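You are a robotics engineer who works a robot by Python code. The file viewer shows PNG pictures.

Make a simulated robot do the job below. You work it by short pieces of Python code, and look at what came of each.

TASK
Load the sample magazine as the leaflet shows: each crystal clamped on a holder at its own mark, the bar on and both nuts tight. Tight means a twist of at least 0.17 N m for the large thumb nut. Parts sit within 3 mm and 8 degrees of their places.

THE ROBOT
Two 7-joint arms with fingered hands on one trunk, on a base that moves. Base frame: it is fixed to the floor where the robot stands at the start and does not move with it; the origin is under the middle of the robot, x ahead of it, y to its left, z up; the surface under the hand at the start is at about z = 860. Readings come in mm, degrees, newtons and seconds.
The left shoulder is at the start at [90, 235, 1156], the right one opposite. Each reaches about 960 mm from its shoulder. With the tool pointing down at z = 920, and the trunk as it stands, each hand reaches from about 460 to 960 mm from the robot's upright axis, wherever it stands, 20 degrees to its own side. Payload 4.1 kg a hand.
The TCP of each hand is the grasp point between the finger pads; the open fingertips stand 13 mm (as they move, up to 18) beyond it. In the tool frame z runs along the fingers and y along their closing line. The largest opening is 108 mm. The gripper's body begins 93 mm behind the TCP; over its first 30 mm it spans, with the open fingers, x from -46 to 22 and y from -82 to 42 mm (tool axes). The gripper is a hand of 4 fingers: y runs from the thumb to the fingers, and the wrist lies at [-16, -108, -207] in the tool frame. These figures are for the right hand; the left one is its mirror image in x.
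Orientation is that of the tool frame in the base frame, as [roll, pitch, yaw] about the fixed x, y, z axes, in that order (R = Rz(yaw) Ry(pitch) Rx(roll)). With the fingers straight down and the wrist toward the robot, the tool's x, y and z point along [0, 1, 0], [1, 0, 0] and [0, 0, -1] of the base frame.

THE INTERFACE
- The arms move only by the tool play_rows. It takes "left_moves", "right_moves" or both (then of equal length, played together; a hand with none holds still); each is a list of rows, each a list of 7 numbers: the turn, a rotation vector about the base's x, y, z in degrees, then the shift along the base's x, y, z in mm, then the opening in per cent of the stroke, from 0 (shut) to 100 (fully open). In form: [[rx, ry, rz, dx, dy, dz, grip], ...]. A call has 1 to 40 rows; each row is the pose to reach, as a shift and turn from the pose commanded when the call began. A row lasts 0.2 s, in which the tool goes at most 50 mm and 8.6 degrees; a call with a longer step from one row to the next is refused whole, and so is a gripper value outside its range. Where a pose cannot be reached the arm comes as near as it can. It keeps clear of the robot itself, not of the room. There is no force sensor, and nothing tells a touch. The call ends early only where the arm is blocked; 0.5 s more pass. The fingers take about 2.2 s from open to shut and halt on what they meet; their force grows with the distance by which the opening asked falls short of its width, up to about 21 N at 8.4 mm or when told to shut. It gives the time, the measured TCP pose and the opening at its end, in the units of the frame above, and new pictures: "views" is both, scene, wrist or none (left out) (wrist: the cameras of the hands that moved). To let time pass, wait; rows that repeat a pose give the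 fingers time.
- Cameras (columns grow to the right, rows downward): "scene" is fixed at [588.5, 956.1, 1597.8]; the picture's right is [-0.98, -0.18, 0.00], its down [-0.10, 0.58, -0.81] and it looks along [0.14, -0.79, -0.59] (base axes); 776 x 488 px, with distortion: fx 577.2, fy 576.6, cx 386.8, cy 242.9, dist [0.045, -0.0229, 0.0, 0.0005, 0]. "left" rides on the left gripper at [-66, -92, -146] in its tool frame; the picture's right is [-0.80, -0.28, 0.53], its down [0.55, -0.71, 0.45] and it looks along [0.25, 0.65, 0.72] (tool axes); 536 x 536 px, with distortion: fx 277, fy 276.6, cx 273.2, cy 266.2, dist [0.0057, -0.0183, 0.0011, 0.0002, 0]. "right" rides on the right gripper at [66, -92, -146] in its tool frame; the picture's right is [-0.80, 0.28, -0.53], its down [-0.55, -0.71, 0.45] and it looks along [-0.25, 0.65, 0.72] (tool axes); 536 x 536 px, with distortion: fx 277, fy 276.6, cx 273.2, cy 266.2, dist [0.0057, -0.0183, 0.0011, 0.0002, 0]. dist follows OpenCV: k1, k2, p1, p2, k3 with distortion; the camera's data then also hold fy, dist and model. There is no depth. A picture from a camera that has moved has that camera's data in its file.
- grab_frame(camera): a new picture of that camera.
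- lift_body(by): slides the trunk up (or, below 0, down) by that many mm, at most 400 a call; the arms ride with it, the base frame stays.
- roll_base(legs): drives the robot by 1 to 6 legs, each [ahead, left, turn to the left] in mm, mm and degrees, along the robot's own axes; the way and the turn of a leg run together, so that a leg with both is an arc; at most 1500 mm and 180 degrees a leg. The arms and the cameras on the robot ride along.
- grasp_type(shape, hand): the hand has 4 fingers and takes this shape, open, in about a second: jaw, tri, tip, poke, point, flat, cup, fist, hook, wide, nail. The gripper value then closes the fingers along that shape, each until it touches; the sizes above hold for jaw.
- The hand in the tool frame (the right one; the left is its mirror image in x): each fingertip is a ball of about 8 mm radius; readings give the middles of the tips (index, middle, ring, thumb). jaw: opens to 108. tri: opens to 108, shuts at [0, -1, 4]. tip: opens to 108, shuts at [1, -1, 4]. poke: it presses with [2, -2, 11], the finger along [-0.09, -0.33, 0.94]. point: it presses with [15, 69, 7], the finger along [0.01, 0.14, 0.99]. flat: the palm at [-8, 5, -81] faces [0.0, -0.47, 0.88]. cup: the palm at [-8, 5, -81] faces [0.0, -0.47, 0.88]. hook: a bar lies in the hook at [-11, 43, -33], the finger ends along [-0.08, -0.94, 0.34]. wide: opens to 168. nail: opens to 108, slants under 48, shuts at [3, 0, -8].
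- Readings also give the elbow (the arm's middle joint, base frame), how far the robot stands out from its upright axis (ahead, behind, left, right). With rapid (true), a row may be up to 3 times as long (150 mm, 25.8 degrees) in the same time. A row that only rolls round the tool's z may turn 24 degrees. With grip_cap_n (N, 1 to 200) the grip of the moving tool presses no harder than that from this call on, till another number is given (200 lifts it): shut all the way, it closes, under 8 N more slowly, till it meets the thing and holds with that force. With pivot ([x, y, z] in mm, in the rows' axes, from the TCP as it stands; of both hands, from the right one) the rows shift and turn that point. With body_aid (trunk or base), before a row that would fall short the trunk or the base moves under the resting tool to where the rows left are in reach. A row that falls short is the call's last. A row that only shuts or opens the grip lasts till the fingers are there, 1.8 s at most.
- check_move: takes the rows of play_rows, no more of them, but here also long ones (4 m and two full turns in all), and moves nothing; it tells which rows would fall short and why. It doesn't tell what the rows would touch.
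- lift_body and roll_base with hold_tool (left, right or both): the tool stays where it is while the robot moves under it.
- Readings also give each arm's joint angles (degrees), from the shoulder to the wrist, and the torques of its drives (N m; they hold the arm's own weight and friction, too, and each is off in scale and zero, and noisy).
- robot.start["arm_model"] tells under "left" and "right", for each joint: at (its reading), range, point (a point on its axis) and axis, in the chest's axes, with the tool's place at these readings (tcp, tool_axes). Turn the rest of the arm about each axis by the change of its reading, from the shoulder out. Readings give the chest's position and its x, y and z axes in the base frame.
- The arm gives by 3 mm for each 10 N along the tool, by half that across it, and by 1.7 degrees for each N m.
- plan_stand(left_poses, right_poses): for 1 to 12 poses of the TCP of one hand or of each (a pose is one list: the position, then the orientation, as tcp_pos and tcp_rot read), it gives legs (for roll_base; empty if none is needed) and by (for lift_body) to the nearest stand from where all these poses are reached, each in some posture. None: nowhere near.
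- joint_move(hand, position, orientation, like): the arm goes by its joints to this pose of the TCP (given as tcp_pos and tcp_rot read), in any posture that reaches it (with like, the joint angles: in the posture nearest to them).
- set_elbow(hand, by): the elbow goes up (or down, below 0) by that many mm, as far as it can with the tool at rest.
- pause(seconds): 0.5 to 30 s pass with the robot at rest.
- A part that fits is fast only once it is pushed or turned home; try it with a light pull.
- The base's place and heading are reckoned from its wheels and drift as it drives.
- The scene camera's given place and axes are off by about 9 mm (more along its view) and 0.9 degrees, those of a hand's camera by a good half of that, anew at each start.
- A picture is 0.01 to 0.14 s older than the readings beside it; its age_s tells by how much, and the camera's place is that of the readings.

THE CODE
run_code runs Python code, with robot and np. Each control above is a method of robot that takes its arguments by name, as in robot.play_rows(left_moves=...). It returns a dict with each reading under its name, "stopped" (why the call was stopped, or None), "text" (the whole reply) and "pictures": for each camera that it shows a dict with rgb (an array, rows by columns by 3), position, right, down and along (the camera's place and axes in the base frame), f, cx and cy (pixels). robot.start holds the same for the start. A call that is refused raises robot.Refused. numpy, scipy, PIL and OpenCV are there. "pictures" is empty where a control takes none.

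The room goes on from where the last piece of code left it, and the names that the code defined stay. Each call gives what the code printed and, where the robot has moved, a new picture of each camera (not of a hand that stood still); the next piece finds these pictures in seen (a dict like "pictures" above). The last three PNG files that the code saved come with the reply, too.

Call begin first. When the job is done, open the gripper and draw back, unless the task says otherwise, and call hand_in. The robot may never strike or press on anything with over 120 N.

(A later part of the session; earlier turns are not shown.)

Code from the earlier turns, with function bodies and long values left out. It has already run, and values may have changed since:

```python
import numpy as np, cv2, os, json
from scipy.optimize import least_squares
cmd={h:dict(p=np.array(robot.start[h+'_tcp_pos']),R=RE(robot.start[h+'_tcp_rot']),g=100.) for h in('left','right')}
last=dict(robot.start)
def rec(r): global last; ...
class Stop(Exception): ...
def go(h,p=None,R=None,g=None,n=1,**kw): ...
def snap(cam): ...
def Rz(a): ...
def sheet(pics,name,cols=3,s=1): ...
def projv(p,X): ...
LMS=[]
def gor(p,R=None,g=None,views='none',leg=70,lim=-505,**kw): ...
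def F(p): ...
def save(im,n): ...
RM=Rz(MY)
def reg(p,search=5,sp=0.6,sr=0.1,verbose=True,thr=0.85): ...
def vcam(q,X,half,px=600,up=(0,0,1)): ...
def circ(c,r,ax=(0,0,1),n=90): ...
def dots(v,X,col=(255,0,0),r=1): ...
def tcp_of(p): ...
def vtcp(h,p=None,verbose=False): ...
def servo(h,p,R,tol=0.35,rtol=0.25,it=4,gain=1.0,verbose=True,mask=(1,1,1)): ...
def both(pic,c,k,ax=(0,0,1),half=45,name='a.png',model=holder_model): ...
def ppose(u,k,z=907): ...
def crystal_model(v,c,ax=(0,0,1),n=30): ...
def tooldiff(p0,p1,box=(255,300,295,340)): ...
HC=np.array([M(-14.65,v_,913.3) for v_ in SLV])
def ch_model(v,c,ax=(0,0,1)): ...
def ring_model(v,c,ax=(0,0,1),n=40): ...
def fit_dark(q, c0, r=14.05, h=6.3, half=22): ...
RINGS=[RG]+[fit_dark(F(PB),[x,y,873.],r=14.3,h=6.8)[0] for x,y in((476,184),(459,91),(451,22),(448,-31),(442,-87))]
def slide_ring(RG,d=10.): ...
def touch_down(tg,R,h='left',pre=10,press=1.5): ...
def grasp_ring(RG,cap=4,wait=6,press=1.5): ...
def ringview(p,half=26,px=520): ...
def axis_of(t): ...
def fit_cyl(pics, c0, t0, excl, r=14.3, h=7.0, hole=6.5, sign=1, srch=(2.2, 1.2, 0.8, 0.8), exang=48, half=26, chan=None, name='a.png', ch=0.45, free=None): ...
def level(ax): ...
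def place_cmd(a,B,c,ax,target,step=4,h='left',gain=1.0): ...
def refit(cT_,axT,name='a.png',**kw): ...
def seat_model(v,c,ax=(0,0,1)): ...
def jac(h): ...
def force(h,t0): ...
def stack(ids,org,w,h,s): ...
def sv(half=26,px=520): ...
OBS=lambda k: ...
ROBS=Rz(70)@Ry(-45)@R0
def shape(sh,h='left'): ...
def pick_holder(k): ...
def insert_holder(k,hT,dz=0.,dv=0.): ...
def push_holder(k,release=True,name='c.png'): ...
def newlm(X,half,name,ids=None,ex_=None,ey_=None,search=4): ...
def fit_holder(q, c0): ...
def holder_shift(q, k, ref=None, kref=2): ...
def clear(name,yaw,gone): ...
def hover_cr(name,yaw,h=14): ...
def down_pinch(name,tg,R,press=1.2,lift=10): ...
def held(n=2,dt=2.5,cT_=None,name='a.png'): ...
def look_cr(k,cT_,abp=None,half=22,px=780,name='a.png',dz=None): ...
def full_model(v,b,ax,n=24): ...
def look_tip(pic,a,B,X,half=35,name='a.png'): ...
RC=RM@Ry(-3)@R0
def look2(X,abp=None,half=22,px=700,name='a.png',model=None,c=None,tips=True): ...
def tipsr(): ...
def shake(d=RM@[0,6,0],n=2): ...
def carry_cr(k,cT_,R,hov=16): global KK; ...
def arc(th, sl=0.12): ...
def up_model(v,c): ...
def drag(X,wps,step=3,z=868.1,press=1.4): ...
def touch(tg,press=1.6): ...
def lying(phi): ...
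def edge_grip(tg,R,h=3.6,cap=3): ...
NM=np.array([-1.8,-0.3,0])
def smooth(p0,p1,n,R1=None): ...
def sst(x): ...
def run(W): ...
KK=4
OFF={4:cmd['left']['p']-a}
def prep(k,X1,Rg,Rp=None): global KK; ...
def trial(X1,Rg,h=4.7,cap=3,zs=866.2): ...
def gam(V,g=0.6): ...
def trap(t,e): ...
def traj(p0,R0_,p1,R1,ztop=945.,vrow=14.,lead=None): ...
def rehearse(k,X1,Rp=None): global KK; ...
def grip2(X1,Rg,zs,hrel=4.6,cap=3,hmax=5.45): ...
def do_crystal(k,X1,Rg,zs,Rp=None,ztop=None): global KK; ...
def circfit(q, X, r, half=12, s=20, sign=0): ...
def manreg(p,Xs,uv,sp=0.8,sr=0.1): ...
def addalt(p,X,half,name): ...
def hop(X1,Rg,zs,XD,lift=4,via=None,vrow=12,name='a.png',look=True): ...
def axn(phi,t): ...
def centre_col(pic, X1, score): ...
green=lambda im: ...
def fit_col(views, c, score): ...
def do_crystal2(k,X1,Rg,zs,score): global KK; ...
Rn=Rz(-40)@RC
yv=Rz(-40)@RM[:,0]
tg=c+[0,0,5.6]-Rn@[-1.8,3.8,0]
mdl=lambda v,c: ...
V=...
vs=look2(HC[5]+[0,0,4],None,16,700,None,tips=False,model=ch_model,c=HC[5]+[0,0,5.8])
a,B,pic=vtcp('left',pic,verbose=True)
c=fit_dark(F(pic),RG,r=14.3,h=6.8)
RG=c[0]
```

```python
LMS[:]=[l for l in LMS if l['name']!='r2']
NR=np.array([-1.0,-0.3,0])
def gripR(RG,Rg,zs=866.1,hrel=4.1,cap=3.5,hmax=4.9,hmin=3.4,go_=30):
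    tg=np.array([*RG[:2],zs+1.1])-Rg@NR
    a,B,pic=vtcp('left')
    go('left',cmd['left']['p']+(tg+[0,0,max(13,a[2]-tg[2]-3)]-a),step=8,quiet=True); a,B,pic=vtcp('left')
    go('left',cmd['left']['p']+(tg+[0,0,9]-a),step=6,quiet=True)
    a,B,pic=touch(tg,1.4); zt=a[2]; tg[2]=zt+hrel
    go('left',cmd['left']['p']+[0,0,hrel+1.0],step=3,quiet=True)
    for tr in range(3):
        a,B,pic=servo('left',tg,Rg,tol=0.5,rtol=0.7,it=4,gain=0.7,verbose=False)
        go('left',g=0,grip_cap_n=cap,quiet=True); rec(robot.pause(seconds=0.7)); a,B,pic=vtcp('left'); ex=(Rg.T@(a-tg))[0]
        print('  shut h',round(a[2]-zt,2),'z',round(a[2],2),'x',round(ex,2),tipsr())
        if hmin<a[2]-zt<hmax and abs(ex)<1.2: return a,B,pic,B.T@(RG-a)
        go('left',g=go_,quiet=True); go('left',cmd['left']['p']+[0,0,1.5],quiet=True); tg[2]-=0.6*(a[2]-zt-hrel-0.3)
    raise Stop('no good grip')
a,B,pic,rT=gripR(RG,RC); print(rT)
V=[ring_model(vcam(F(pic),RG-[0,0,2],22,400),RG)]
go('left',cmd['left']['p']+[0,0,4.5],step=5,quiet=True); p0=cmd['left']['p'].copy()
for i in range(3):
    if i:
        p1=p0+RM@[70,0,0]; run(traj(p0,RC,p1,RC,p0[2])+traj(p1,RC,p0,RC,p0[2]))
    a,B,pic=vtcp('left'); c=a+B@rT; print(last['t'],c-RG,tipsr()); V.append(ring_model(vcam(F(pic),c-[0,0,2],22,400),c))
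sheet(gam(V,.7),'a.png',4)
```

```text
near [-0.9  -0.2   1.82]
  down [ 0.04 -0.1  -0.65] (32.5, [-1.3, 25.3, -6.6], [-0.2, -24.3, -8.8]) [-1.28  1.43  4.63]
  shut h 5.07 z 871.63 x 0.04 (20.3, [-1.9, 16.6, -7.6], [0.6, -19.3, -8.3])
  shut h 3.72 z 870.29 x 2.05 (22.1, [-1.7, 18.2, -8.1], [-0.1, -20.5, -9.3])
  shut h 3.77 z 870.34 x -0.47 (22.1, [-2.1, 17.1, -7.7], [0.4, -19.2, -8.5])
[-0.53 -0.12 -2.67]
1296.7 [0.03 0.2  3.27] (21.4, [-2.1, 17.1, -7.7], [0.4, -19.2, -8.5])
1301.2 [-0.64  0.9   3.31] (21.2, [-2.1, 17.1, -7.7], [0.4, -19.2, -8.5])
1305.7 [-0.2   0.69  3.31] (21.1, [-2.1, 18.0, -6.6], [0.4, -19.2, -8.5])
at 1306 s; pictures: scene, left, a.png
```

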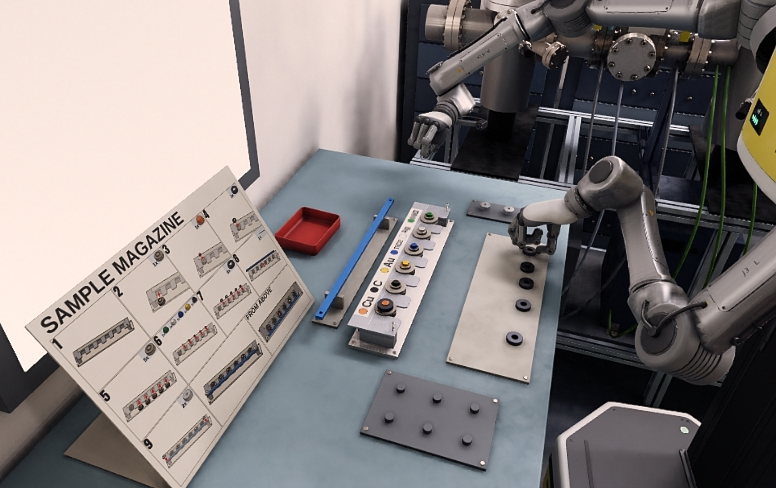

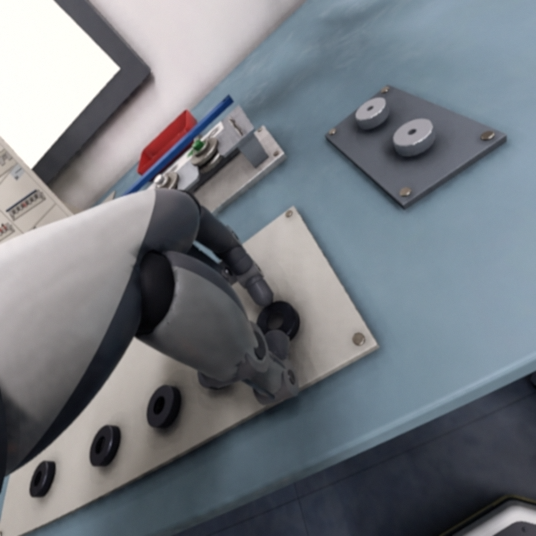

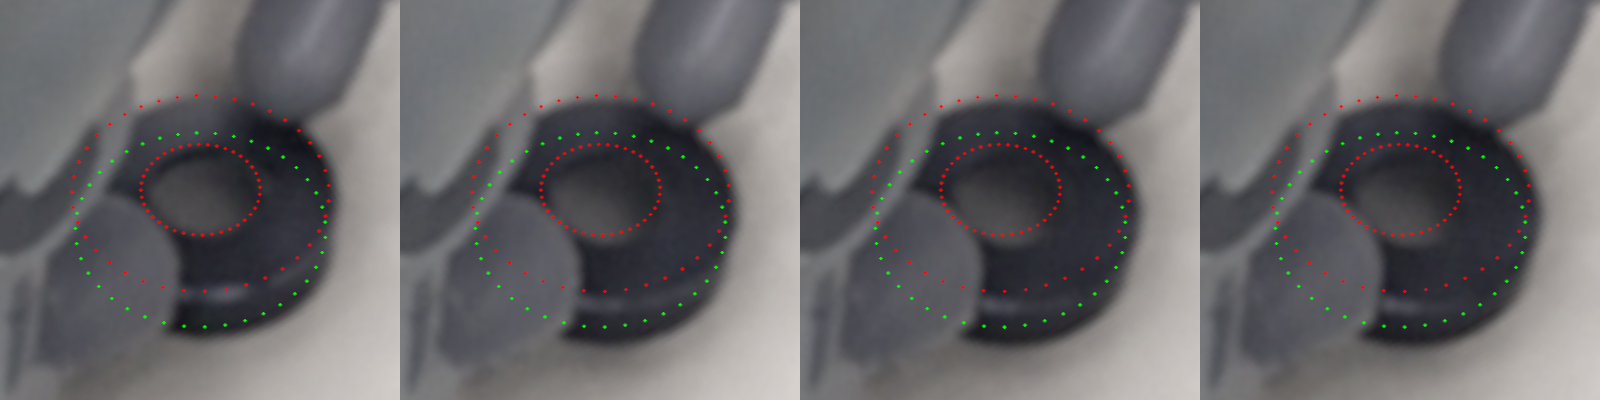

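```python
go('left',cmd['left']['p']+[0,0,-1.5],quiet=True); go('left',g=30,quiet=True)
go('left',cmd['left']['p']+[0,0,14],step=7,quiet=True)
RHOV=15.3; ZR=934.; rT0=np.array([-1.0,-0.3,-0.7])
def ring_prep(k,RG):
    global KK; KK=k
    pb=RG+[0,0,16]-RC@NR+RC@[20,0,0]
    if np.linalg.norm(cmd['left']['p']-pb)>40: run(traj(cmd['left']['p'],cmd['left']['R'],pb,RC,950,35))
    else: go('left',pb,RC,step=10,quiet=True)
    go('left',g=30,quiet=True)
    if np.linalg.norm(cmd['right']['p']-OBS(k))>1: gor(OBS(k),ROBS,step=25)
    pt=HC[k]+[0,0,RHOV]-RC@rT0
    run(traj(pb,RC,pt+[1,1,-1],RC,ZR+3,22)); a,B,pic=vtcp('left',verbose=True); OFF[k]=cmd['left']['p']-a; print('off',OFF[k])
    V=look2(HC[k]+[0,0,4],(a,B,pic),18,500,None,model=ch_model,c=HC[k]+[0,0,5.8],tips=False)
    run(traj(cmd['left']['p'],RC,pb,RC,ZR+5,30)); a,B,pic=vtcp('left',verbose=True)
    c=fit_dark(F(pic),RG,r=14.3,h=6.8); print(c)
    sheet(gam(V+[ring_model(vcam(F(pic),c[0],22,500),c[0])],.75),'b.png',3); return c[0]
def ring_carry(k,RG):
    a,B,pic,rT=gripR(RG,RC,hrel=4.2,hmax=5.3); t=last['t']
    rT=rT+[0,0,max(0.3,-0.7-rT[2])]; print('  rT',rT)
    pt=HC[k]+[0,0,RHOV]-RC@rT
    run(traj(cmd['left']['p'],RC,pt+OFF[k],RC,ZR)); print('  hover',round(last['t']-t,1),tipsr())
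    if last['left_opening']<10: raise Stop('lost')
    a,B,c,ax,rT2,axT=refit(rT,RC.T@[0,0,1.],r=14.3,h=6.9); print('  in hand',rT2,'ring-HC',RM.T@(c-HC[k]))
    return a,B,c,ax,rT2,axT
RG=ring_prep(5,RG)
a,B,c,ax,rT2,axT=ring_carry(5,RG)
```

```text
reg 847 7 rms 0.19 [ 0.08 -0.14  0.16  0.01 -0.04  0.09]
off [ 1.04  0.45 -1.23]
reg 849 2 rms 0.03 [-0.26  0.13 -0.16 -0.02 -0.13 -0.03]
(array([442.39, -87.46, 873.  ]), np.float64(0.24), 92, 0.12)
  near [-0.35 -0.57  1.31]
  down [ 1.03 -0.1   0.28] (32.4, [-0.6, 24.1, -7.3], [0.0, -25.7, -8.7]) [-1.7   0.26  4.23]
  shut h 5.23 z 872.73 x 1.55 (18.7, [-2.6, 16.8, -7.0], [-0.2, -18.4, -8.9])
  shut h 3.87 z 871.37 x -0.1 (21.0, [-1.6, 17.5, -7.8], [-0.2, -18.1, -8.8])
  rT [-0.9  -0.34 -0.7 ]
  hover 5.4 (19.6, [-2.0, 18.0, -7.3], [-0.2, -18.1, -8.8])
fit [ 665.66 -116.82  928.02] tilt u,v [  3.81 -12.81] n 45 med 0.18
  in hand [-2.07  0.04 -1.1 ] ring-HC [ 1.   -1.45 14.72]
at 1336 s; pictures: scene, left, b.png, a.png
```

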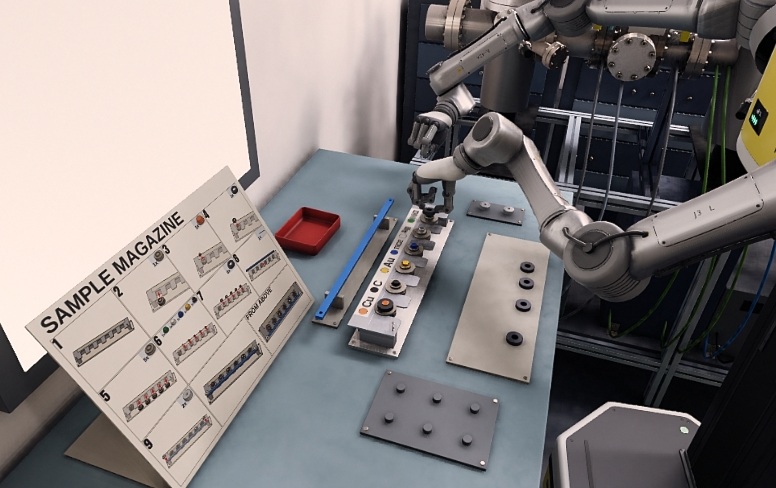

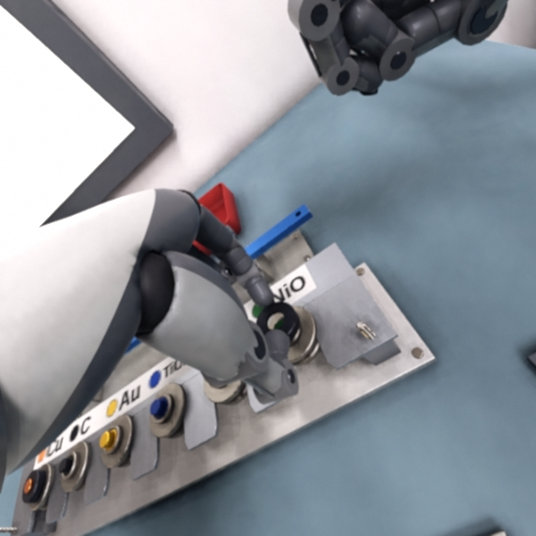

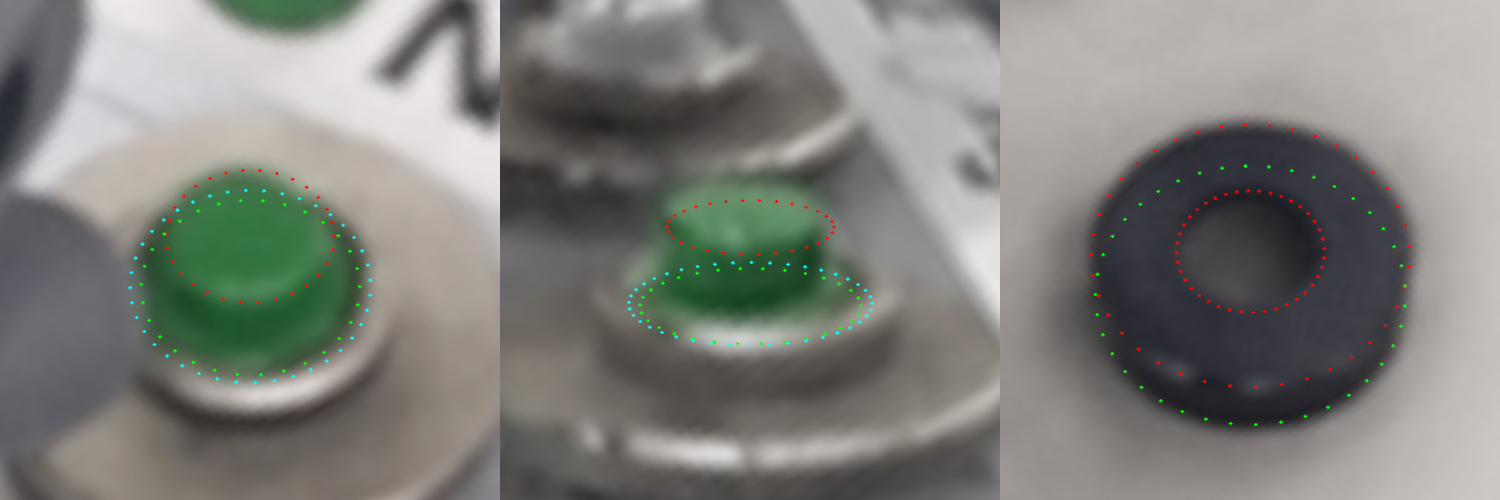

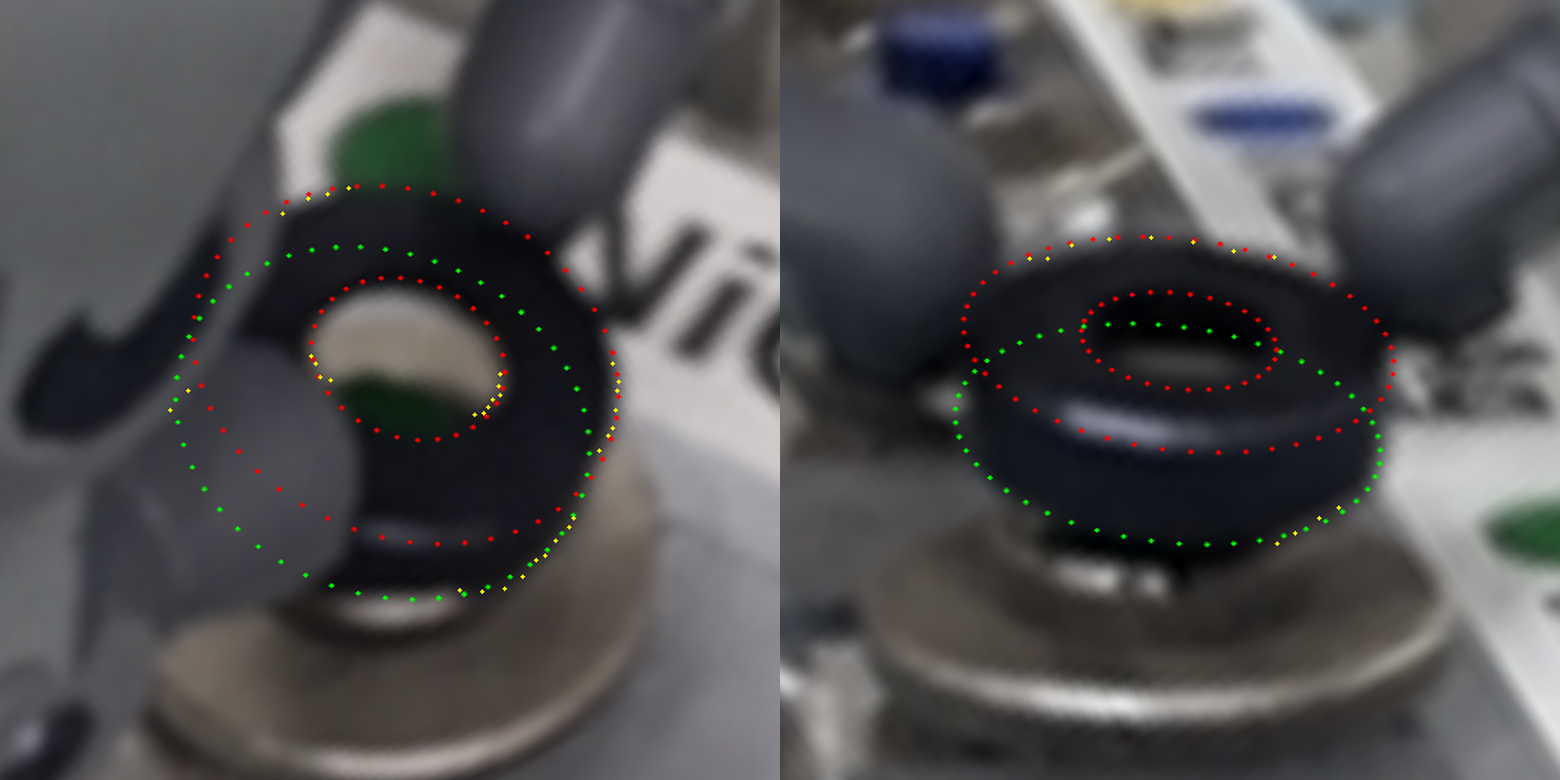

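```python
def ring_down(k,a,B,c,ax,rT2,axT,dc=(0,0)):
    T=HC[k]+RM@[dc[0],dc[1],0]; t=last['t']
    place_cmd(a,B,c,ax,T+[0,0,13.5],step=4)
    a,B,c,ax,rT2,axT=refit(rT2,axT,name='a.png',r=14.3,h=6.9); print('  in hand',rT2,'ring-T',RM.T@(c-T),tipsr())
    if np.degrees(np.arccos(ax[2]))>9: raise Stop('tilt')
    for z in (10.2,9.6,9.6):
        e=c-T; go('left',cmd['left']['p']+[-0.8*e[0],-0.8*e[1],z-e[2]],step=3,quiet=True); a,B,pic=vtcp('left'); c=a+B@rT2; print('  ',round(last['t']-t,1),RM.T@(c-T))
        if np.hypot(*(c-T)[:2])<0.45: break
    t0=np.array(last['left_joint torques']); e=c-T
    go('left',cmd['left']['p']+[-0.4*e[0],-0.4*e[1],4.3-e[2]],step=1.8,quiet=True); a,B,pic=vtcp('left'); c=a+B@rT2; print('  in',round(last['t']-t,1),RM.T@(c-T),tipsr(),force('left',t0))
    V=look2(HC[k]+[0,0,2],(a,B,pic),24,500,None,model=seat_model,tips=False)
    go('left',g=28,quiet=True)
    go('left',cmd['left']['p']+[0,0,12],step=4,quiet=True); go('left',HC[k]+RM@[0,22,26],RC,step=8,astep=4,quiet=True)
    V+=look2(HC[k]+[0,0,2],None,24,500,None,model=seat_model,tips=False)
    sheet(gam(V[0::2]+V[1::2],.75),'b.png',2)
ring_down(5,a,B,c,ax,rT2,axT,(-0.15,0.15))
```

```text
fit [ 662.23 -114.81  926.8 ] tilt u,v [-2.18 -2.9 ] n 31 med 0.1
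  in hand [-1.87 -0.05 -0.29] ring-T [-2.53 -0.08 13.5 ] (19.5, [-2.0, 18.0, -7.3], [-0.2, -18.1, -8.8])
   4.3 [ 1.5   0.21 10.11]
   5.0 [0.27 0.81 9.89]
   5.7 [0.78 0.01 8.39]
  in 6.8 [-0.12 -0.42  4.96] (20.2, [-2.0, 18.0, -7.3], [-0.2, -18.1, -8.8]) [ 1.22 -0.53 -1.  ]
at 1346 s; pictures: scene, left, a.png, b.png
```

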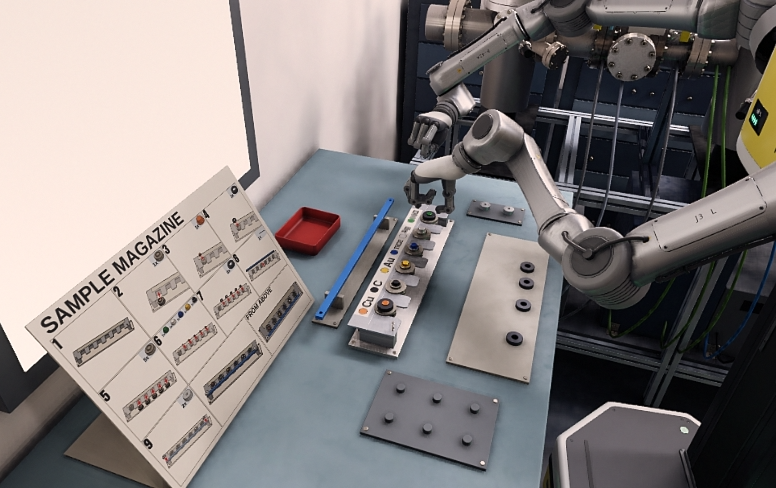

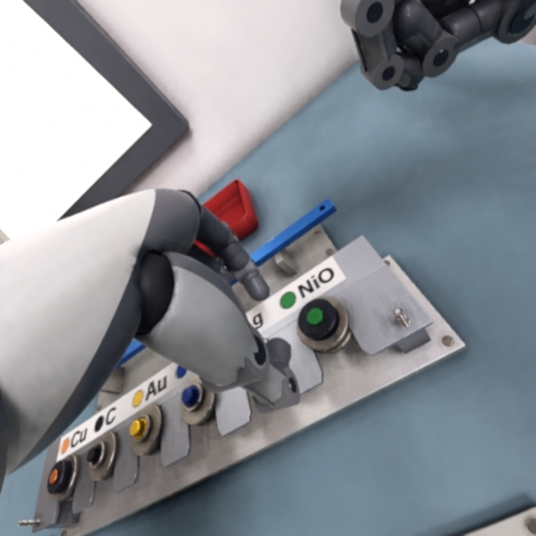

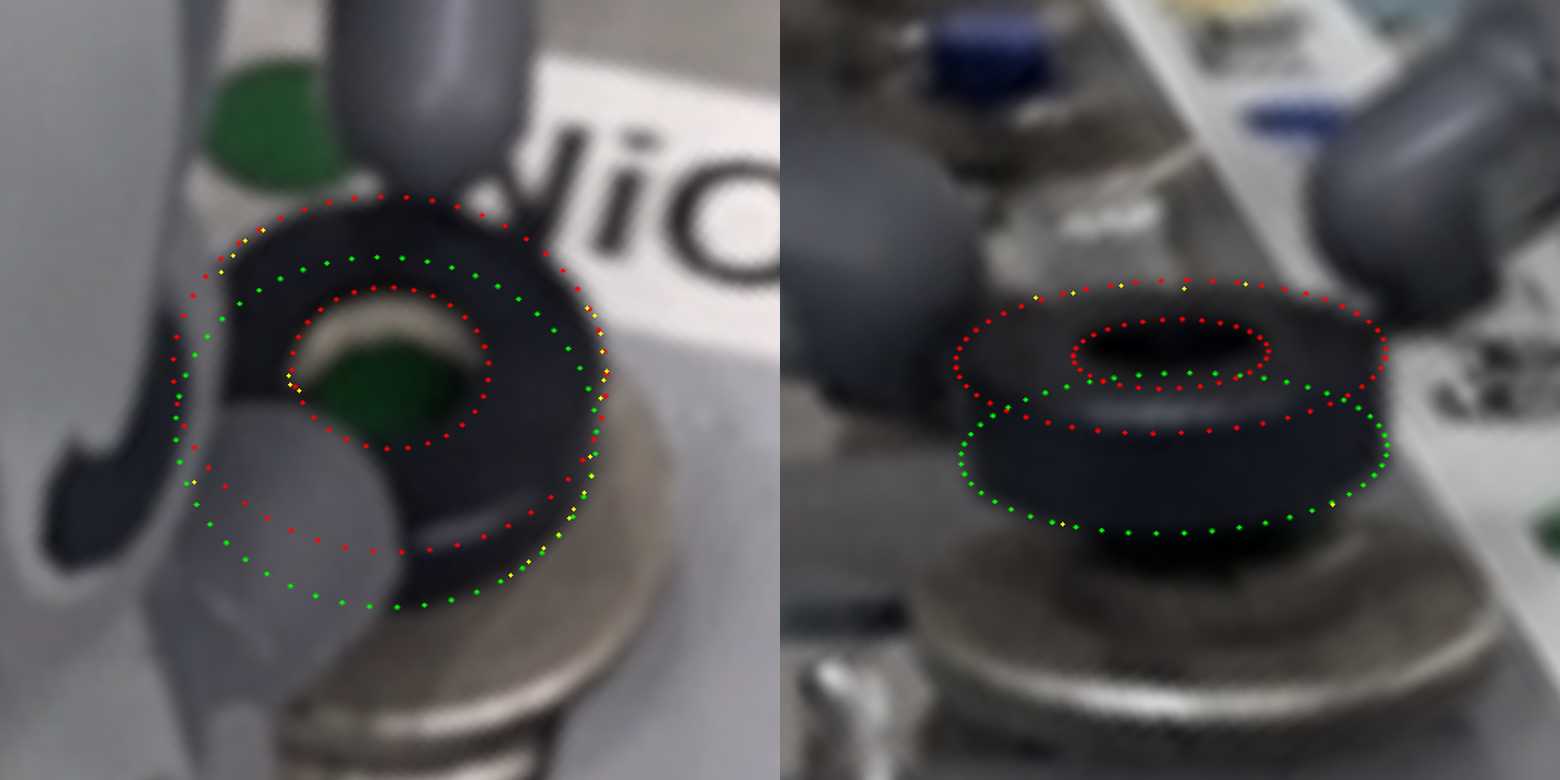

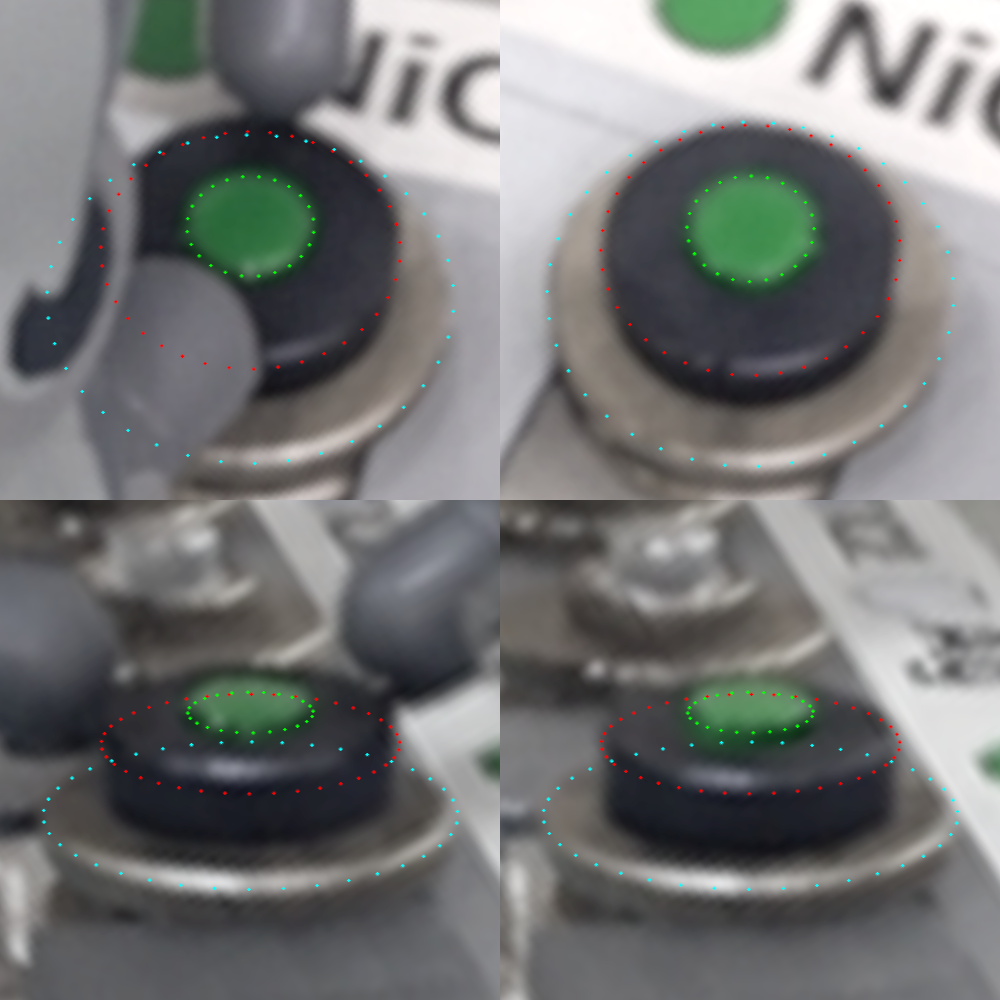

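```python
def ring_press(k,over=7.5,pull=True):
    global KK; KK=k
    go('left',g=12,quiet=True)
    tg=HC[k]+[0,0,4.9]-RC@[-1.8,0,0]
    go('left',tg+OFF[k]+[0,0,9],RC,step=8,quiet=True)
    a,B,pic=servo('left',tg+[0,0,4],RC,tol=0.6,rtol=0.6,it=2,gain=0.8,verbose=False); t0=np.array(last['left_joint torques']); p0=cmd['left']['p'].copy()
    V=[seat_model(vcam(reg(snap('right'),verbose=False),HC[k]+[0,0,2],22,400),None)]
    for d in (1.5,4.5,over):
        go('left',p0+[0,0,tg[2]-a[2]-d],step=1.5,quiet=True); a2,B,pic=vtcp('left'); print('  press',d,RM.T@(a2-tg),force('left',t0),tipsr())
    rec(robot.pause(seconds=0.8))
    V.append(seat_model(vcam(reg(snap('right'),verbose=False),HC[k]+[0,0,2],22,400),None))
    go('left',p0+[0,0,3],step=3,quiet=True)
    V.append(seat_model(vcam(reg(snap('right'),verbose=False),HC[k]+[0,0,2],22,400),None))
    if pull: V+=ring_pull(k)
    sheet(gam(V,.7),'a.png',len(V))
def ring_pull(k,up=3.5):
    go('left',g=30,quiet=True); tg=HC[k]+[0,0,3.9-1.9]-RC@NR
    go('left',tg+OFF[k]+[0,0,2],step=3,quiet=True)
    a,B,pic=servo('left',tg,RC,tol=0.5,rtol=0.6,it=2,gain=0.8,verbose=False)
    go('left',g=0,grip_cap_n=4,quiet=True); rec(robot.pause(seconds=0.6)); a,B,pic=vtcp('left'); t0=np.array(last['left_joint torques']); print('  pinch',a-tg,tipsr())
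    go('left',cmd['left']['p']+[0,0,up],step=1.2,quiet=True); a,B,pic=vtcp('left'); print('  pull',a-tg,tipsr(),force('left',t0))
    V=[seat_model(vcam(reg(snap('right'),verbose=False),HC[k]+[0,0,2],22,400),None)]
    go('left',cmd['left']['p']+[0,0,-up+0.5],step=1.5,quiet=True); go('left',g=30,quiet=True)
    go('left',cmd['left']['p']+[0,0,14],step=5,quiet=True); go('left',HC[k]+RM@[0,22,26],step=8,quiet=True)
    return V
ring_press(5)
```

```text
press 1.5 [-0.27 -0.18 -0.61] [ 0.56 -0.08  0.76] (13.5, [-2.4, 13.2, -6.8], [-0.9, -14.8, -8.9])
  press 4.5 [-0.23 -0.16 -0.96] [-0.83  0.63  7.16] (14.6, [-1.5, 13.3, -7.9], [-0.9, -14.8, -8.9])
  press 7.5 [-0.2  -0.28 -1.24] [-2.95  2.05 13.72] (14.7, [-1.5, 13.3, -7.9], [-0.9, -14.8, -8.9])
  pinch [-0.08  0.24  0.24] (19.4, [-2.1, 17.9, -7.2], [0.5, -19.0, -7.8])
  pull [ 1.13 -0.    3.81] (16.1, [-3.2, 13.8, -9.0], [-1.3, -13.6, -10.1]) [-0.64 -0.19  1.07]
at 1364 s; pictures: scene, a.png
```

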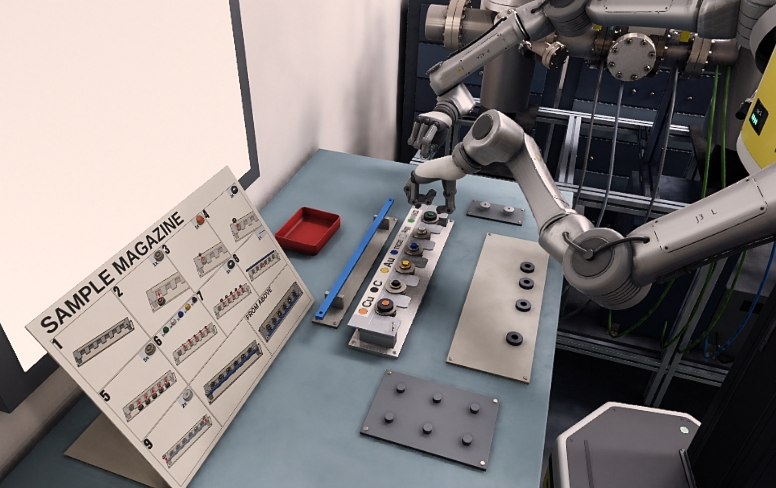

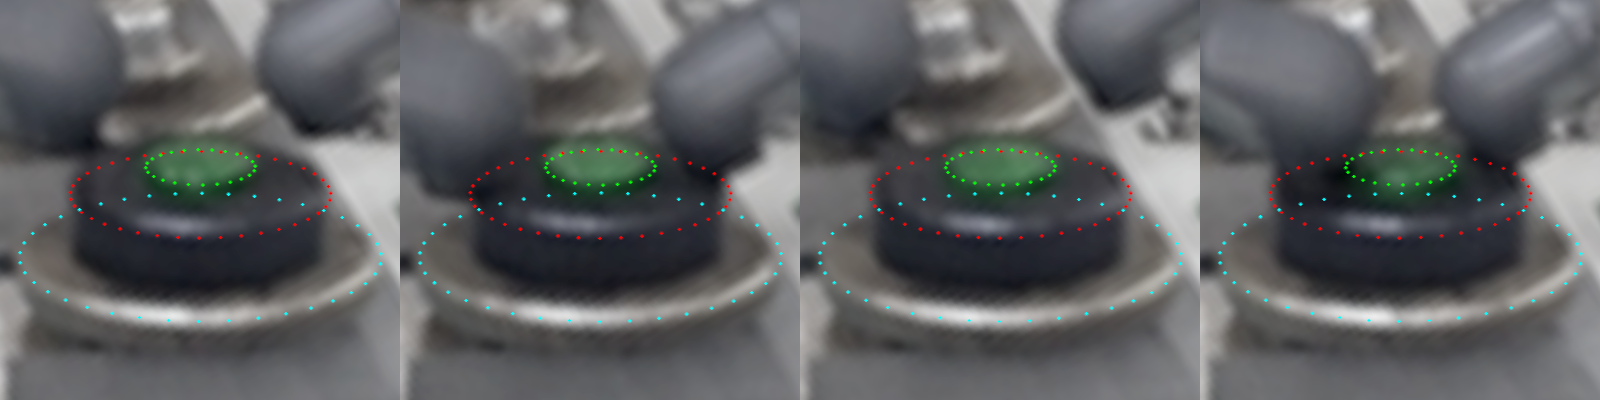

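```python
def ring_in(pic,c,B):
    v=vcam(F(pic),c-[0,0,3],22,440); g=cv2.GaussianBlur(v['rgb'][...,0].astype(np.float32),(0,0),1.5)
    sil=lambda cc: np.vstack([projv(v,circ(cc-[0,0,.5],14.3,n=120)),projv(v,circ(cc-[0,0,6.5],14.3,n=120))]); S_=sil(c); O=[]
    for th in np.radians(list(range(-15,95,6))+list(range(238,268,6))):
        nn=np.array([np.cos(th),np.sin(th)]); P=S_[(S_@nn).argmax()]; s=np.arange(-25,25.1,.5); Q=(P+s[:,None]*nn).astype(np.float32)
        d=np.gradient(cv2.remap(g,Q[None,:,0],Q[None,:,1],cv2.INTER_LINEAR)[0]); j=d.argmax()
        if d[j]>0.4 and 0<j<len(s)-1: O.append((nn,Q[j]))
    f=lambda x:np.array([(Q@nn-(sil(c+[x[0],x[1],0])@nn).max())/10-0.2 for nn,Q in O])
    x=least_squares(f,[0,0],loss='soft_l1',f_scale=.15).x; return c+[x[0],x[1],0]
def gripR(RG,Rg,zs=866.1,hrel=4.2,cap=3.5,hmax=5.2,hmin=3.5,go_=30):
    tg=np.array([*RG[:2],zs+1.1])-Rg@NR
    a,B,pic=vtcp('left')
    go('left',cmd['left']['p']+(tg+[0,0,max(13,a[2]-tg[2]-3)]-a),step=8,quiet=True); a,B,pic=vtcp('left')
    go('left',cmd['left']['p']+(tg+[0,0,9]-a),step=6,quiet=True)
    a,B,pic=touch(tg,1.4); zt=a[2]; tg[2]=zt+hrel
    go('left',cmd['left']['p']+[0,0,hrel+1.0],step=3,quiet=True)
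    for tr in range(4):
        a,B,pic=servo('left',tg,Rg,tol=0.45,rtol=0.7,it=4,gain=0.6,verbose=False)
        go('left',g=0,grip_cap_n=cap,quiet=True); rec(robot.pause(seconds=0.7)); a,B,pic=vtcp('left')
        RG=ring_in(pic,RG,B); rT=B.T@(RG-a)
        print('  shut h',round(a[2]-zt,2),'z',round(a[2],2),'rT',rT,tipsr())
        if hmin<a[2]-zt<hmax and abs(rT[0]-NR[0])<(0.55 if tr<2 else 1.0): return a,B,pic,rT
        go('left',g=go_,quiet=True); go('left',cmd['left']['p']+[0,0,1.0],quiet=True); tg[2]-=0.5*(a[2]-zt-hrel-0.2); tg[:2]=(RG-Rg@NR)[:2]
    raise Stop('no good grip')
RG=ring_prep(4,RINGS[4])
a,B,c,ax,rT2,axT=ring_carry(4,RG)
```

```text
right t 1369.1 p [ 712.2 -174.8  974.5] err [ 0.73  0.68 -0.5 ] rerr [ 0.35  0.09 -0.  ] open 0.1 q [74.3, 46.6, -114.5, 52.3, -136.2, -61.3, -130.5]
  elbow [419.9, -423.2, 1290.1] [750.0, 289.0, 398.0, 504.0]
reg 891 9 rms 0.16 [-0.76 -0.22  0.19 -0.01 -0.12  0.09]
off [ 0.52  0.22 -0.27]
reg 893 7 rms 0.06 [ 0.09  0.03 -0.24  0.02 -0.03 -0.03]
(array([449.14, -30.4 , 873.  ]), np.float64(0.26), 92, 0.11)
  near [0.82 0.54 0.36]
  down [-1.42 -0.68 -0.52] (31.2, [-1.1, 24.1, -7.5], [-0.3, -24.0, -9.4]) [-1.5   1.38  5.31]
  shut h 5.45 z 872.15 rT [-0.07 -0.09 -0.86] (21.8, [-1.8, 18.2, -8.4], [0.3, -19.6, -9.3])
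  shut h 4.68 z 871.38 rT [-0.27  0.15 -1.61] (21.5, [-1.8, 19.2, -7.9], [-0.5, -19.0, -9.5])
  shut h 5.19 z 871.89 rT [-1.77 -0.3  -1.13] (19.6, [-1.9, 18.1, -6.9], [0.3, -19.2, -8.7])
  rT [-1.77 -0.3  -0.7 ]
  hover 6.2 (20.0, [-1.8, 18.5, -8.0], [0.3, -19.2, -8.7])
fit [673.22 -55.19 929.64] tilt u,v [ 2.36 -8.18] n 52 med 0.15
  in hand [-2.88 -0.17 -1.62] ring-HC [-0.2  -1.26 16.34]
at 1403 s; pictures: scene, right, left, b.png, a.png
```

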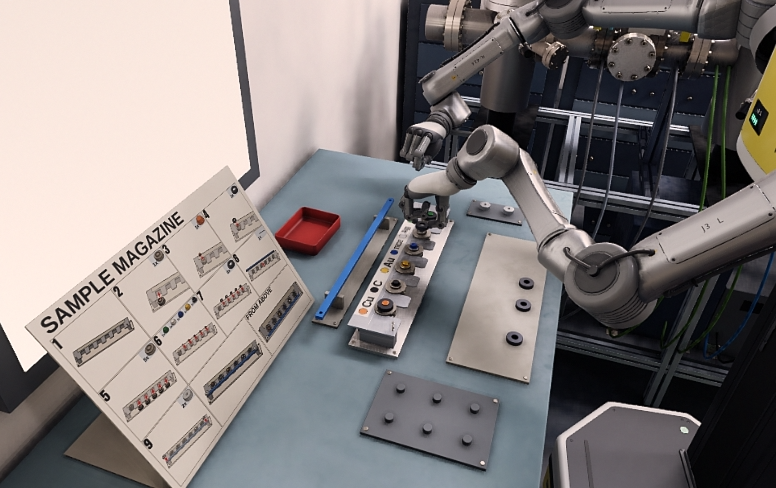

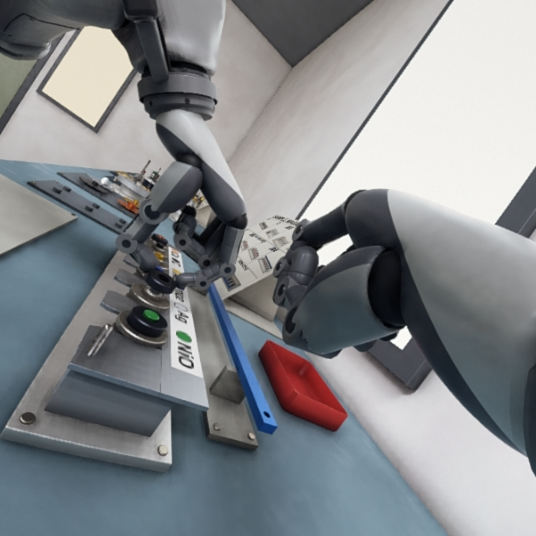

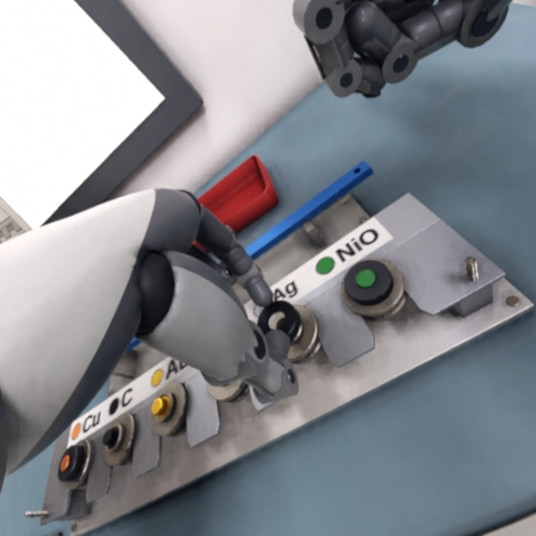

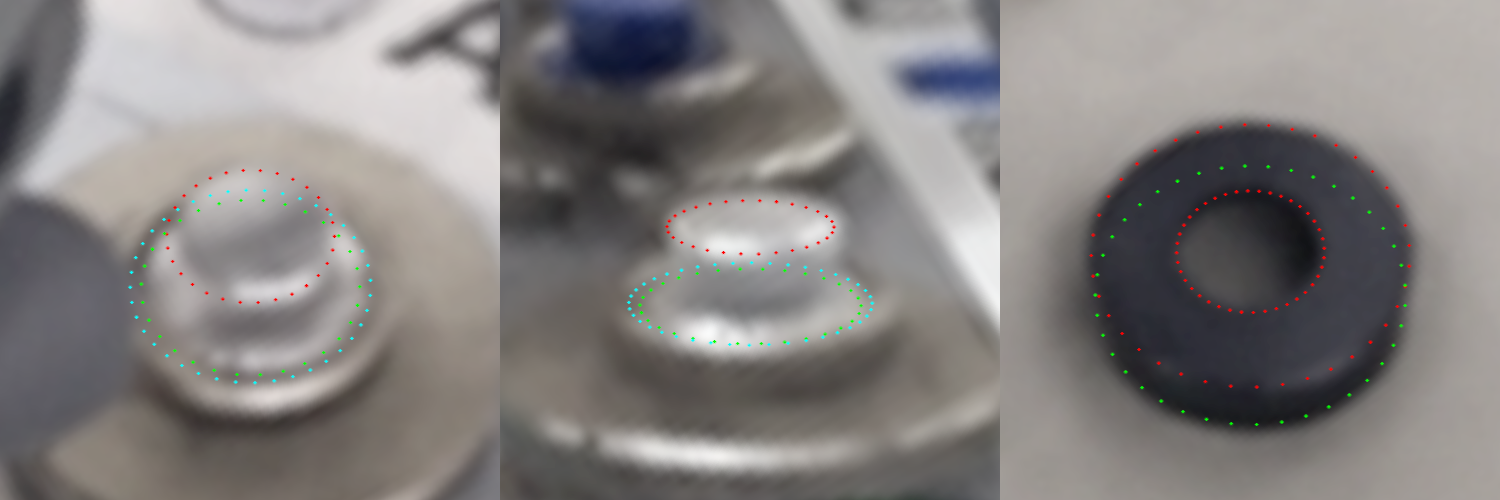

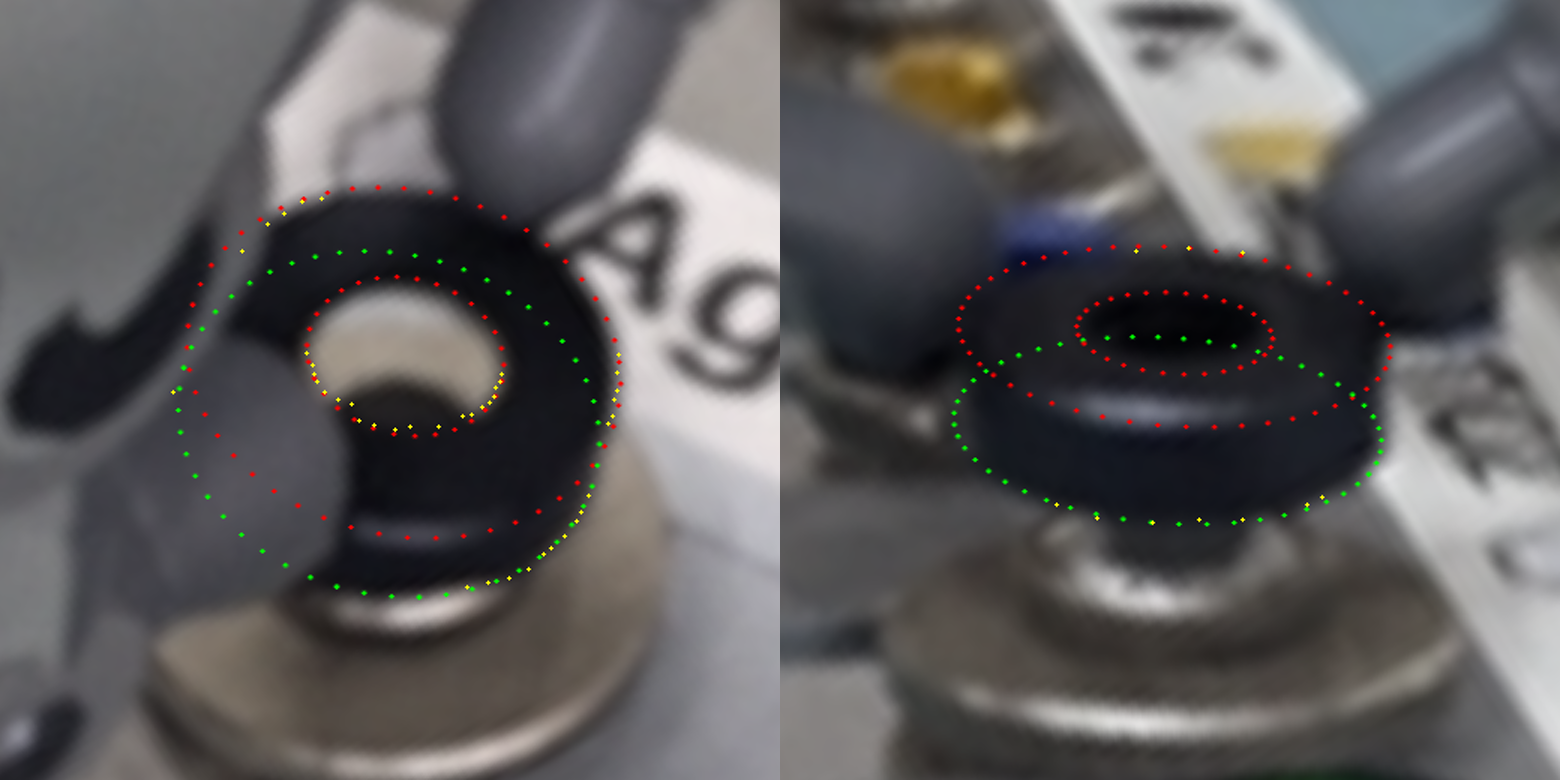

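```python
def lv(ax):
    w=RM.T@ax; w[0]*=0.3; w[1]*=1.1; return RM@(w/np.linalg.norm(w))
ring_down(4,a,B,c,lv(ax),rT2,axT,(0.1,0.0))
```

```text
fit [673.11 -54.27 925.87] tilt u,v [-5.25 -0.03] n 30 med 0.09
  in hand [-2.83 -0.45 -0.87] ring-T [-0.54 -0.36 12.57] (20.0, [-1.8, 18.5, -8.0], [0.3, -19.2, -8.7])
   2.0 [ 0.75  0.46 10.14]
   2.4 [-0.63 -0.29 10.27]
   2.9 [ 0.56 -0.22  8.57]
  in 3.8 [0.21 0.07 4.59] (20.4, [-1.8, 18.5, -8.0], [0.3, -19.2, -8.7]) [-0.59  0.09 -0.04]
at 1410 s; pictures: scene, left, a.png, b.png
```

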